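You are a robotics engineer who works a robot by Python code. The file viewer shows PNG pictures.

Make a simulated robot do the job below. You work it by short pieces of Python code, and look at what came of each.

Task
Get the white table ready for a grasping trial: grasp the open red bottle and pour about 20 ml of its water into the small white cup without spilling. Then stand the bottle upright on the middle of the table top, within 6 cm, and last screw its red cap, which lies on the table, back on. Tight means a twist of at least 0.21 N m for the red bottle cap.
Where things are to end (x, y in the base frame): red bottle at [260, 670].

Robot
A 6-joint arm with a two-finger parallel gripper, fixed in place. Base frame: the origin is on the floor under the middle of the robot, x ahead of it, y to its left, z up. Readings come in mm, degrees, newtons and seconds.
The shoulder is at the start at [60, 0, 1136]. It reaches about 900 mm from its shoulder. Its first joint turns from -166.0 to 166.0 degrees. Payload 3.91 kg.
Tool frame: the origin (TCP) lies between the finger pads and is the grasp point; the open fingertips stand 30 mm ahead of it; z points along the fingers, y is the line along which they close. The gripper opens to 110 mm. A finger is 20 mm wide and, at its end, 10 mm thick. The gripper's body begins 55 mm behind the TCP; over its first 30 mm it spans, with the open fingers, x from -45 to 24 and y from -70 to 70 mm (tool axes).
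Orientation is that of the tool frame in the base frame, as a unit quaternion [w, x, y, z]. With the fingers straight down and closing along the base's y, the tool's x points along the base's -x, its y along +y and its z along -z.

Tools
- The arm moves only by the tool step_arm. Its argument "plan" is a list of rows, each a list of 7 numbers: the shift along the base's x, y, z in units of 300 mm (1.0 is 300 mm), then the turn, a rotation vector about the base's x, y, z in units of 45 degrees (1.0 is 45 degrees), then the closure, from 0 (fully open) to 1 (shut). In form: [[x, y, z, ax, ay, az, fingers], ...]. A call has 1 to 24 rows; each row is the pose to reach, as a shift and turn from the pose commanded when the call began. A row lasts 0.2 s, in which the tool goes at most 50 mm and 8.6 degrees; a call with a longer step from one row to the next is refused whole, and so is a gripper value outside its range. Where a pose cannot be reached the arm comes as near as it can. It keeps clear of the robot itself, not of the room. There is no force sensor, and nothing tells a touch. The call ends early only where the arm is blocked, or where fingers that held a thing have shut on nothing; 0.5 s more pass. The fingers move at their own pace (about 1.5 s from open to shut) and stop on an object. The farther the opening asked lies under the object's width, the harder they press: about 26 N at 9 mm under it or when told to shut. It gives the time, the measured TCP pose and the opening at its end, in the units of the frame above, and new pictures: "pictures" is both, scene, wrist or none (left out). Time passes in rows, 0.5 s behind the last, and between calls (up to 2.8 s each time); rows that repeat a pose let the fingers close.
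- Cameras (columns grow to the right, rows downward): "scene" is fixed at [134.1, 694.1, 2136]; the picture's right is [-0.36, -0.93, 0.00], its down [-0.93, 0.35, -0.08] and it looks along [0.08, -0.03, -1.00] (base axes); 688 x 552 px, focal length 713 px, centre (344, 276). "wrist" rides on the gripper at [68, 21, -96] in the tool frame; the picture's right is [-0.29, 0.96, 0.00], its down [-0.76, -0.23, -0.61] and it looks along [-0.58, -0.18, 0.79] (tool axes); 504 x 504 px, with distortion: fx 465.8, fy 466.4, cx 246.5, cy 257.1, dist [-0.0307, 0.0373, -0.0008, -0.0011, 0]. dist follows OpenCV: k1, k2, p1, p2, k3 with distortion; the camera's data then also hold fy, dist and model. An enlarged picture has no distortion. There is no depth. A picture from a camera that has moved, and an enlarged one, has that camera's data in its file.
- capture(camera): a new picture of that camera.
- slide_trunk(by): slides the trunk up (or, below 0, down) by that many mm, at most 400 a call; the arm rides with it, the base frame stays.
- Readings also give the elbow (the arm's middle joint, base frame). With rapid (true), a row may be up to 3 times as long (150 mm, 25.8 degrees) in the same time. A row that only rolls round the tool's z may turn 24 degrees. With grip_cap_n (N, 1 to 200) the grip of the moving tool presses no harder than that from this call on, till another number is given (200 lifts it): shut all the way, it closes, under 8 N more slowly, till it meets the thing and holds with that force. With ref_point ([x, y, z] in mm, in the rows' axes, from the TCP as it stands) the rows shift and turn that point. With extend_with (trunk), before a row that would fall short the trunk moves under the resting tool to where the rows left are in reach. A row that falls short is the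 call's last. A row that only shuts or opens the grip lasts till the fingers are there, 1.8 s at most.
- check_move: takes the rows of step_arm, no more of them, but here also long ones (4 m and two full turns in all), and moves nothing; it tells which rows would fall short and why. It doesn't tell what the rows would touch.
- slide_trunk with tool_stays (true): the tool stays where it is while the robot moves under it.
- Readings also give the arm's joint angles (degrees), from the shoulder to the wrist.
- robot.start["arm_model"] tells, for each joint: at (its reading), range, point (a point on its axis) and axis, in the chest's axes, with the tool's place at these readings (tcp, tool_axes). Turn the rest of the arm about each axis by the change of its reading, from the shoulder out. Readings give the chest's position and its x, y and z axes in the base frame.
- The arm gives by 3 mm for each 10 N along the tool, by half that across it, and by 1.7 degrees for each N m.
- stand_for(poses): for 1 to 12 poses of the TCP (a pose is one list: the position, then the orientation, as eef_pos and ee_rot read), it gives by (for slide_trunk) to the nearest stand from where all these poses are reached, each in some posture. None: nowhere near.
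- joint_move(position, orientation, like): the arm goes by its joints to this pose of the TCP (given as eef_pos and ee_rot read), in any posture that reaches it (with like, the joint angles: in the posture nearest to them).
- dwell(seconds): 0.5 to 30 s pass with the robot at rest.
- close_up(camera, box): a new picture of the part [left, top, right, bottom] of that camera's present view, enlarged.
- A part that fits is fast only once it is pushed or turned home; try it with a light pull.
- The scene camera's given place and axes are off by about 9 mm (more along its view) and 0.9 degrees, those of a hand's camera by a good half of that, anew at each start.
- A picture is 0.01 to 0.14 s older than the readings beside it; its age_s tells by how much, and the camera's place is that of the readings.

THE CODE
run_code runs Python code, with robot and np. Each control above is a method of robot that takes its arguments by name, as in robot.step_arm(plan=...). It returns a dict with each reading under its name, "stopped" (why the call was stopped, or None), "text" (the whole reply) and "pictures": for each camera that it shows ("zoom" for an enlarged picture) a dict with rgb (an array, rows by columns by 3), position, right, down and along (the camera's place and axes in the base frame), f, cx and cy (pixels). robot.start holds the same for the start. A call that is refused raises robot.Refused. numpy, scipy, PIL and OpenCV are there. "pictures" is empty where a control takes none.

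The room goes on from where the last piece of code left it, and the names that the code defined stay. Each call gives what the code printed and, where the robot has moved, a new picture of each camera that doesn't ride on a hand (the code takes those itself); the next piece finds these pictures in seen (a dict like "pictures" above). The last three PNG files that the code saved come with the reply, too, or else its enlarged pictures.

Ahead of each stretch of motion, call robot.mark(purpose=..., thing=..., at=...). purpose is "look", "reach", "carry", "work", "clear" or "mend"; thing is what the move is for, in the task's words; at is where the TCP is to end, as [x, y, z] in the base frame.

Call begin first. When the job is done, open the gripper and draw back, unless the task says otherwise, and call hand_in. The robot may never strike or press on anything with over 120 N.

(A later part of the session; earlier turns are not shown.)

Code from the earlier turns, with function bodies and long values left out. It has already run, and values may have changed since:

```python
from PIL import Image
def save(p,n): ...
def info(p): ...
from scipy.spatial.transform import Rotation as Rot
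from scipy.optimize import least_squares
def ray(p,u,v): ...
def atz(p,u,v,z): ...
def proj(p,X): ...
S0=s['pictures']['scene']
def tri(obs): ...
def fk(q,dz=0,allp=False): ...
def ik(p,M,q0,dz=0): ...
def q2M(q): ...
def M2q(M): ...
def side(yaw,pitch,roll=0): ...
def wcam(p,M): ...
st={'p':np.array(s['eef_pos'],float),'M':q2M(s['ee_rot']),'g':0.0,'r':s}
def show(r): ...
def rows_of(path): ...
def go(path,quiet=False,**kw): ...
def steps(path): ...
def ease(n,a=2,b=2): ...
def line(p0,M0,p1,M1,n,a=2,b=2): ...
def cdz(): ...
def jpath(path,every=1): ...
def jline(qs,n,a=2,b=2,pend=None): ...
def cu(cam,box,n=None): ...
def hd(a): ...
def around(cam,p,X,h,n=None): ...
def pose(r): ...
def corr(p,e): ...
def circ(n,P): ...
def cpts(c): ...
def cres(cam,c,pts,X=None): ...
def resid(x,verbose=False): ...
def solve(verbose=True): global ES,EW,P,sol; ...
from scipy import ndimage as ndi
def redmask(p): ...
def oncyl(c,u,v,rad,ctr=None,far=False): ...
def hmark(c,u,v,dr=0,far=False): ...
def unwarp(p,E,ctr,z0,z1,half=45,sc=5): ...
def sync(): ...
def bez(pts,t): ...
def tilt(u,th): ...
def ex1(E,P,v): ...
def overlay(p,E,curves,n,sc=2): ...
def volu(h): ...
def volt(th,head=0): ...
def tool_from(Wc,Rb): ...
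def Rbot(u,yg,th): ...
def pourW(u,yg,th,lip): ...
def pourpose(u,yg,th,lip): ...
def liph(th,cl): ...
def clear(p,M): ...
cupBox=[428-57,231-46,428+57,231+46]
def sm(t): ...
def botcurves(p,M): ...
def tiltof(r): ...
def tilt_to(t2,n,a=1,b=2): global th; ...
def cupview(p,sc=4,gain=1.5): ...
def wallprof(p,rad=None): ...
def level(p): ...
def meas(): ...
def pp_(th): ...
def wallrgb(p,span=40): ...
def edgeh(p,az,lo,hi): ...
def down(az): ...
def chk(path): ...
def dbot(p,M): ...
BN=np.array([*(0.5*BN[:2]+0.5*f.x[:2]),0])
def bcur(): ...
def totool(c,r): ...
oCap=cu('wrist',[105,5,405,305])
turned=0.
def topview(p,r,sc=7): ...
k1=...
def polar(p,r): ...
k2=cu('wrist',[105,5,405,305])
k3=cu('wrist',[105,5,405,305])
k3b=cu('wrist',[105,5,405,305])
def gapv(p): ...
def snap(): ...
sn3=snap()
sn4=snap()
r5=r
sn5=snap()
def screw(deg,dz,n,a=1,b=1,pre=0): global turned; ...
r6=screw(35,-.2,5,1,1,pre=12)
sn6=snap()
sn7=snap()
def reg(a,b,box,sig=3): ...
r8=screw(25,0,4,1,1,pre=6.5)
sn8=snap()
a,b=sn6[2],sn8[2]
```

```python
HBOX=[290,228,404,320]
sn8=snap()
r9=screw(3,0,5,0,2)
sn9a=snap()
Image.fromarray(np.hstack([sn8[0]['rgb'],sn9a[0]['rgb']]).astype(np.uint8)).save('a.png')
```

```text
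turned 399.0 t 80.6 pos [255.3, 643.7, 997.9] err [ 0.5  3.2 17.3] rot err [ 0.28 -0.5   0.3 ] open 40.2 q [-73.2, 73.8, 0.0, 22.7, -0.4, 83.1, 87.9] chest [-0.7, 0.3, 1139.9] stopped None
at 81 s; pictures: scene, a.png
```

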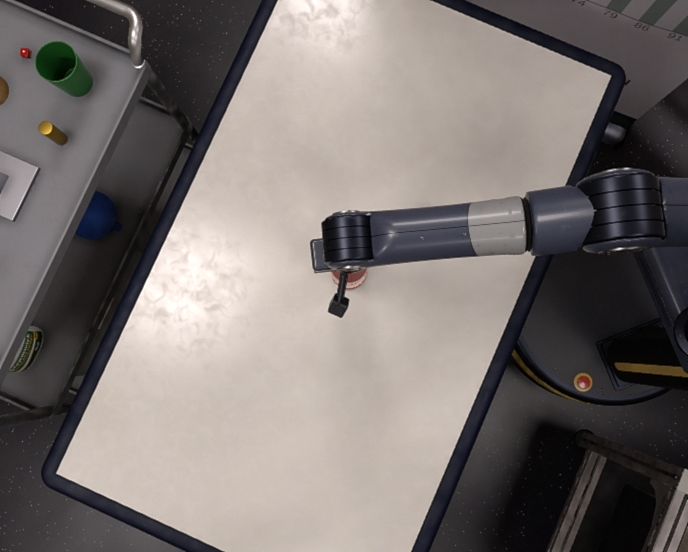

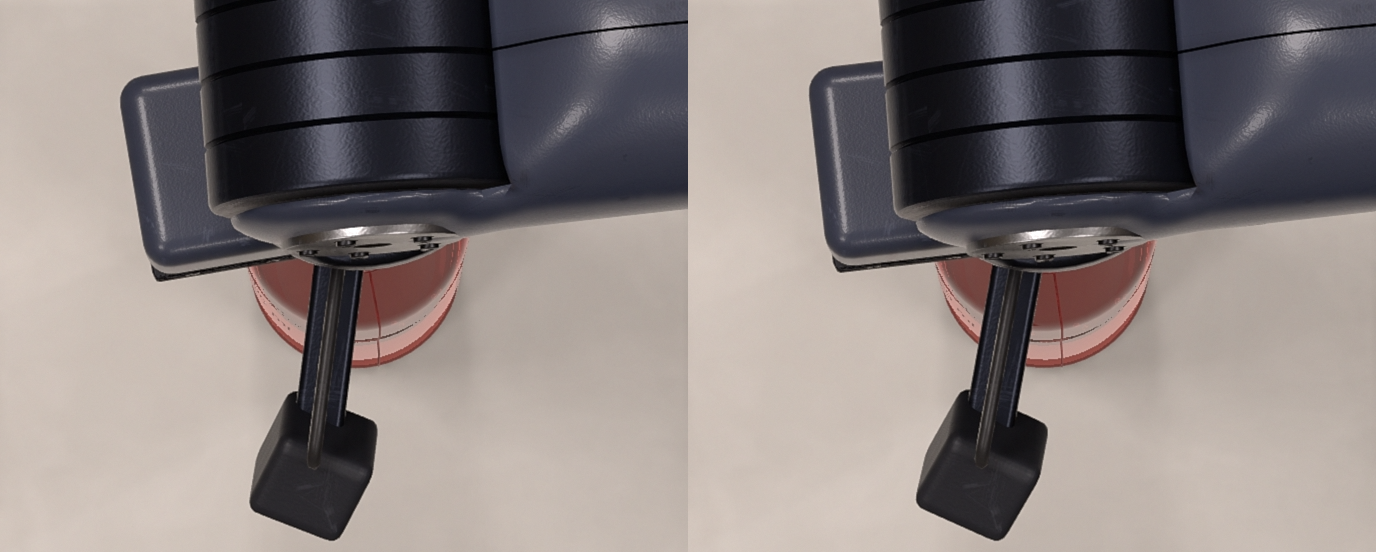

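```python
sn9=snap()
def rotreg(a,b,th0=0):
    def pre(p): return ndi.gaussian_filter(p['rgb'].astype(np.float32).mean(2),1.0)
    A,Bq=pre(a),pre(b);out=[]
    for x0,y0,x1,y1 in ((215,380,390,548),(105,55,185,262)):
        yy,xx=np.mgrid[y0:y1,x0:x1];T=A[y0:y1,x0:x1];cx,cy=xx.mean(),yy.mean();t=np.radians(th0)
        def f(d):
            X=cx+(xx-cx)*np.cos(t)-(yy-cy)*np.sin(t)+d[0];Y=cy+(xx-cx)*np.sin(t)+(yy-cy)*np.cos(t)+d[1]
            I=ndi.map_coordinates(Bq,[Y,X],order=1,mode='nearest');return ((I-I.mean())/I.std()-(T-T.mean())/T.std()).ravel()
        d0=np.array([-(cy-140)*t,(cx-352)*t])
        r=least_squares(f,d0+.01,jac=lambda d:np.stack([(f(d+e)-f(d-e))/.6 for e in np.eye(2)*.3],1),method='lm');out.append((np.array([cx,cy]),r.x))
    v0=out[0][0]-out[1][0];v1=v0+out[0][1]-out[1][1]
    return round(np.degrees(np.arctan2(v1[1],v1[0])-np.arctan2(v0[1],v0[0])),3),out[0][1],out[1][1]
print('true turn for 3 deg',rotreg(sn8[0],sn9[0],3),'settle',rotreg(sn9a[0],sn9[0]))
pa=st['p'].copy();Ma=st['M']
r10=go([(pa+[0,0,18.2*k],Ma,1.0) for k in (.35,.75,1)])
sn10=snap()
print('spring (cw +)',rotreg(sn9[0],sn10[0]),'housing',reg(sn9[0],sn10[0],(190,30,520,200)))
print('ribs',reg(sn9[2],sn10[2],(205,250,295,285)),'seam',reg(sn9[2],sn10[2],(185,110,225,220)),'seam 8-9',reg(sn8[2],sn9[2],(185,110,225,220)))
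```

```text
true turn for 3 deg (np.float64(3.193), array([-19.63,  -1.54]), array([-2.19, -9.42])) settle (np.float64(-0.0), array([-0., -0.]), array([0., 0.]))
t 82.1 pos [254.9, 642.5, 997.2] err [ 0.1  2.  -1.6] rot err [-0.03 -0.23 -0.17] open 40.2 q [-73.1, 72.7, 0.0, 24.7, -0.2, 82.5, 88.3] chest [-0.2, 2.5, 1140.2] stopped None
spring (cw +) (np.float64(0.583), array([ 3.08, -4.59]), array([ 6.68, -5.21])) housing [4.03 4.69]
ribs [-0.01 -0.08] seam [ 0.58 -0.96] seam 8-9 [ 0.11 -0.32]
at 82 s; pictures: scene, 231_zoom.png, 233_zoom.png, 235_zoom.png
```

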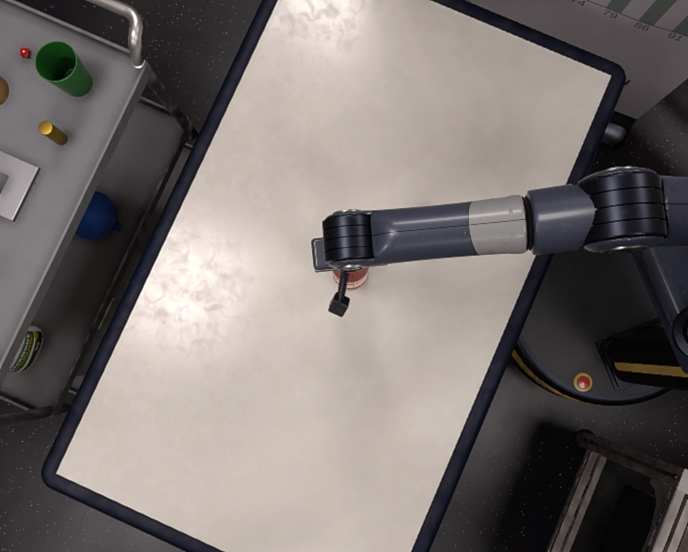

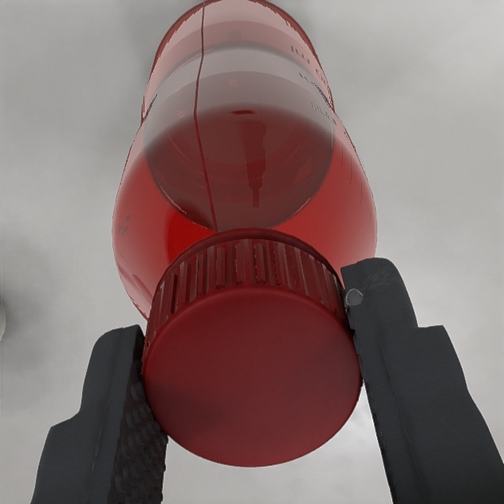

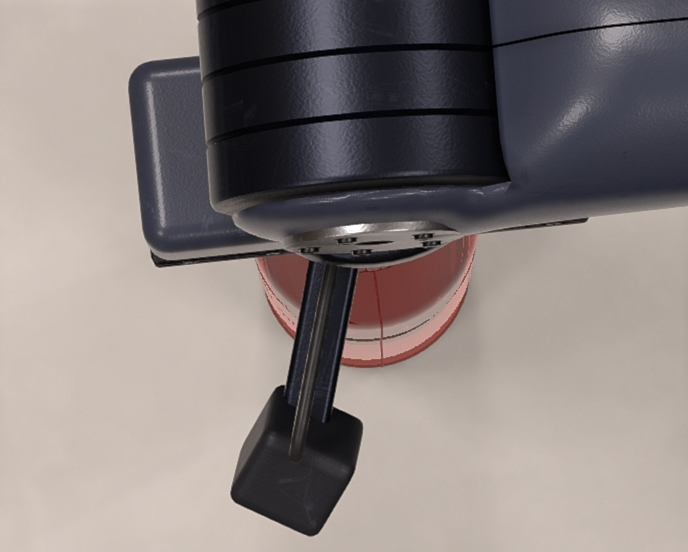

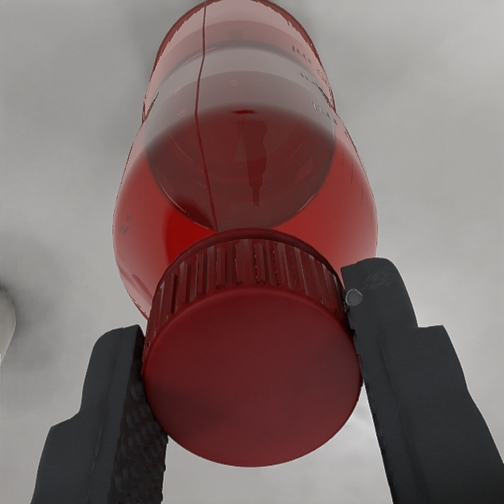

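```python
pa=st['p'].copy();Ma=st['M']
robot.mark(purpose='work',thing='check the red cap with a light pull',at=[float(x) for x in pa+[0,0,6]])
r11=go([(pa+[0,0,k],Ma,1.0) for k in (3,6)])
sn11=snap()
print('ribs',reg(sn10[2],sn11[2],(205,250,295,285)),'collar',reg(sn10[2],sn11[2],(215,222,285,236)))
Image.fromarray(np.hstack([gapv(p) for p in (sn10[2],sn11[2])])).save('c.png')
```

```text
t 83.0 pos [254.5, 642.9, 1002.9] err [-0.3  2.4 -1.9] rot err [-0.14 -0.21 -0.17] open 40.2 q [-73.2, 72.6, 0.0, 23.9, -0.2, 83.5, 88.3] chest [-0.1, 2.6, 1140.2] stopped None
ribs [0.01 0.02] collar [0.18 0.01]
at 83 s; pictures: scene, c.png
```

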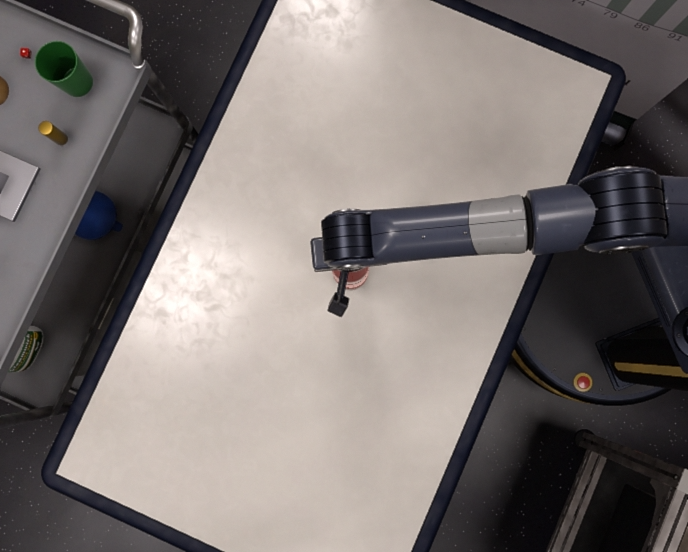

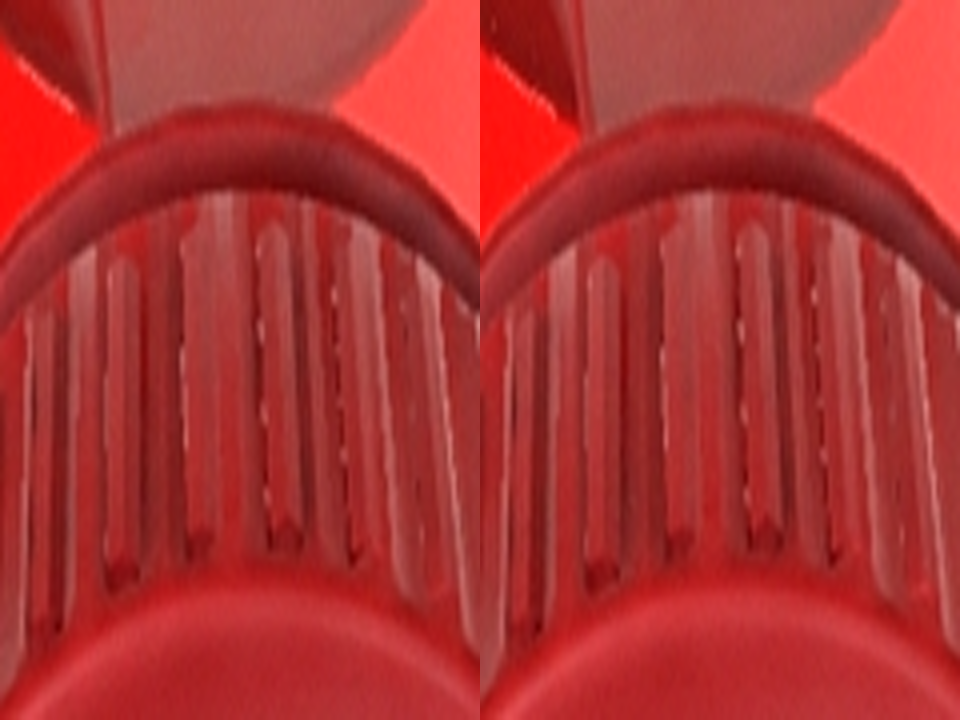

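```python
robot.mark(purpose='carry',thing='red bottle',at=[float(x) for x in pa])
r=go([(pa+[0,0,k],Ma,1.0) for k in (2,0)])
pe=np.array([150,560,1110.])
path=[(pa,Ma,.35)]+[(bez([pa,pa+[0,0,85],pa+[-15,-20,112],pe],t),Ma,.35*(1-min(1,t*2))) for t in ease(9,2,2)]
t=chk(path); assert 'every row' in t,t
robot.mark(purpose='clear',thing='red bottle',at=[float(x) for x in pe])
r=go(path)
fin=cu('scene',[315,195,465,315],'a.png')
fb=around('scene',corr(S0,ES),BN+[0,0,900],46)
overlay(fb,ES,[cpts((254.5,643,986,20.8)),cpts((254.5,643,P['ZT']+2,33.3))],'b.png')
c8=cu('scene',cupBox);print([edgeh(c8,az,12,24) for az in (-30,-15,0,15,30)])
```

```text
t 83.8 pos [256.2, 642.5, 998.4] err [ 1.4  2.  -0.4] rot err [-0.14 -0.21 -0.17] open 40.2 q [-73.1, 72.9, 0.0, 24.1, -0.2, 82.9, 88.3] chest [-0.1, 2.6, 1140.2] stopped None
t 86.8 pos [149.9, 560.4, 1110.0] err [-0.1  0.4  0. ] rot err [ 0.07 -0.36 -0.29] open 109.6 q [-80.8, 46.3, 0.0, 55.3, -0.3, 78.2, 96.1] chest [-0.5, 2.1, 1140.2] stopped None
[16.75, 16.75, 17.5, 18.25, 17.75]
at 87 s; pictures: scene, a.png, b.png
```

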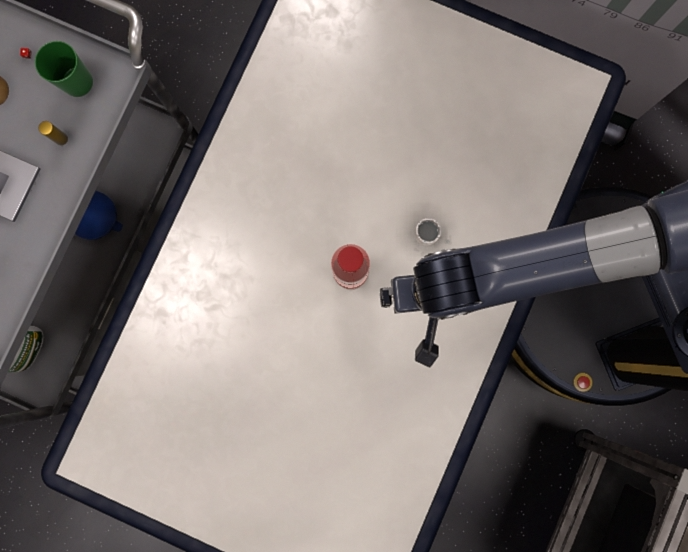

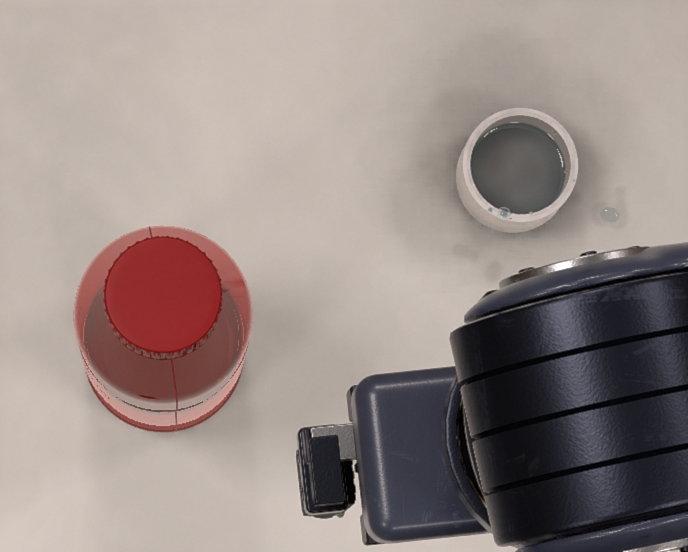

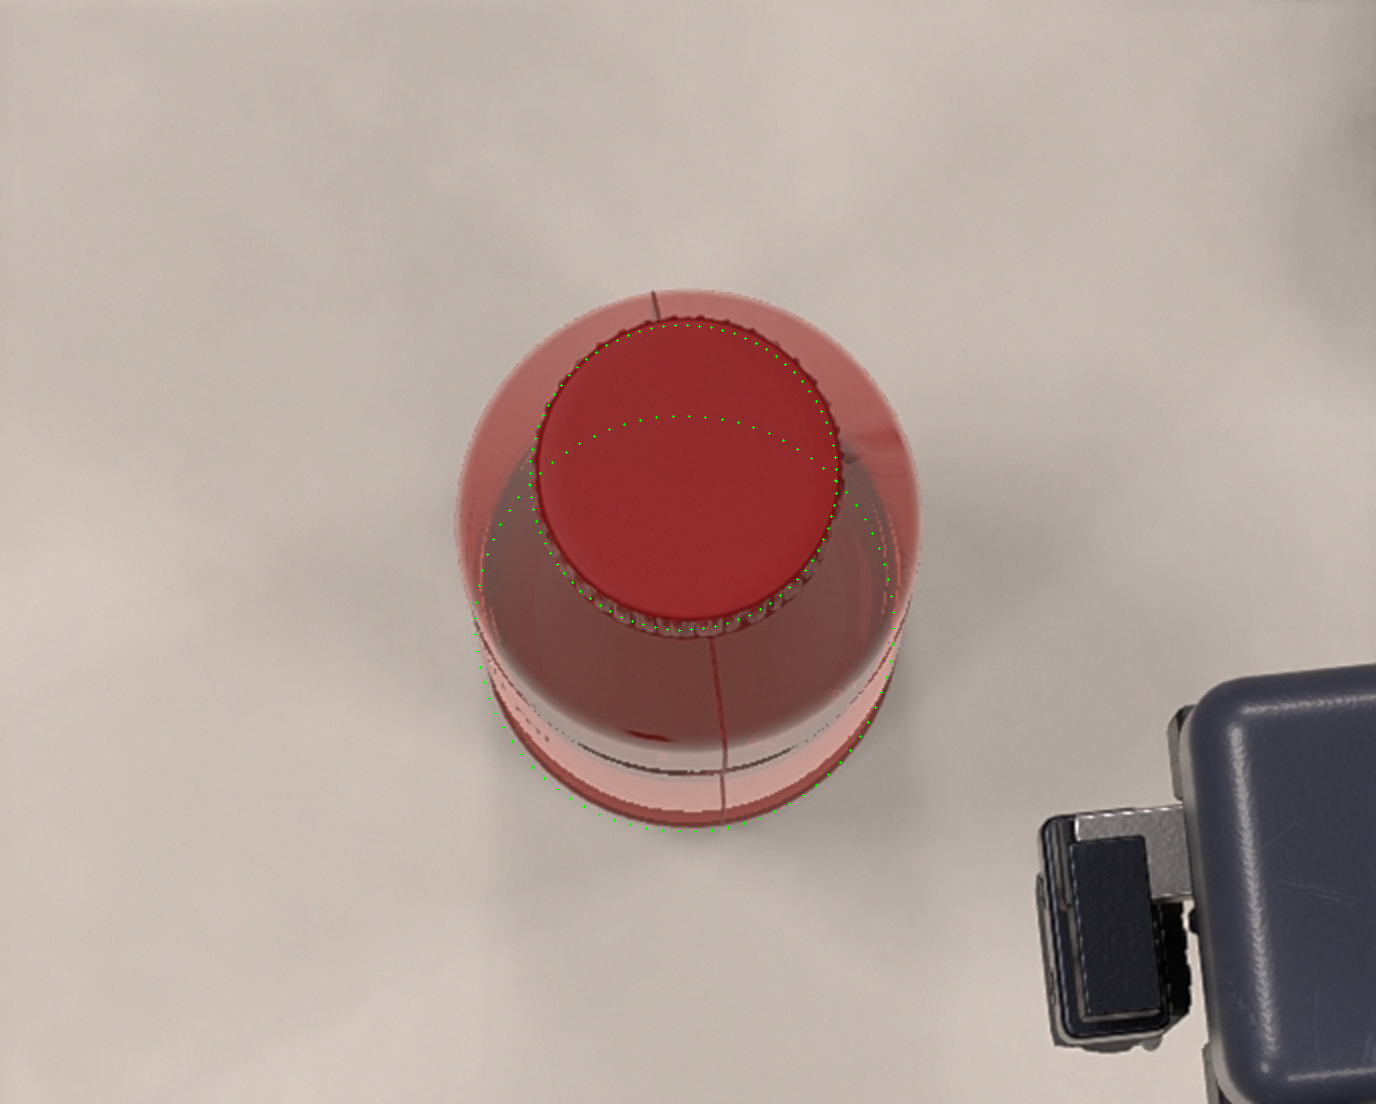

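Request:
hand_in()

```text
Handed in.
```

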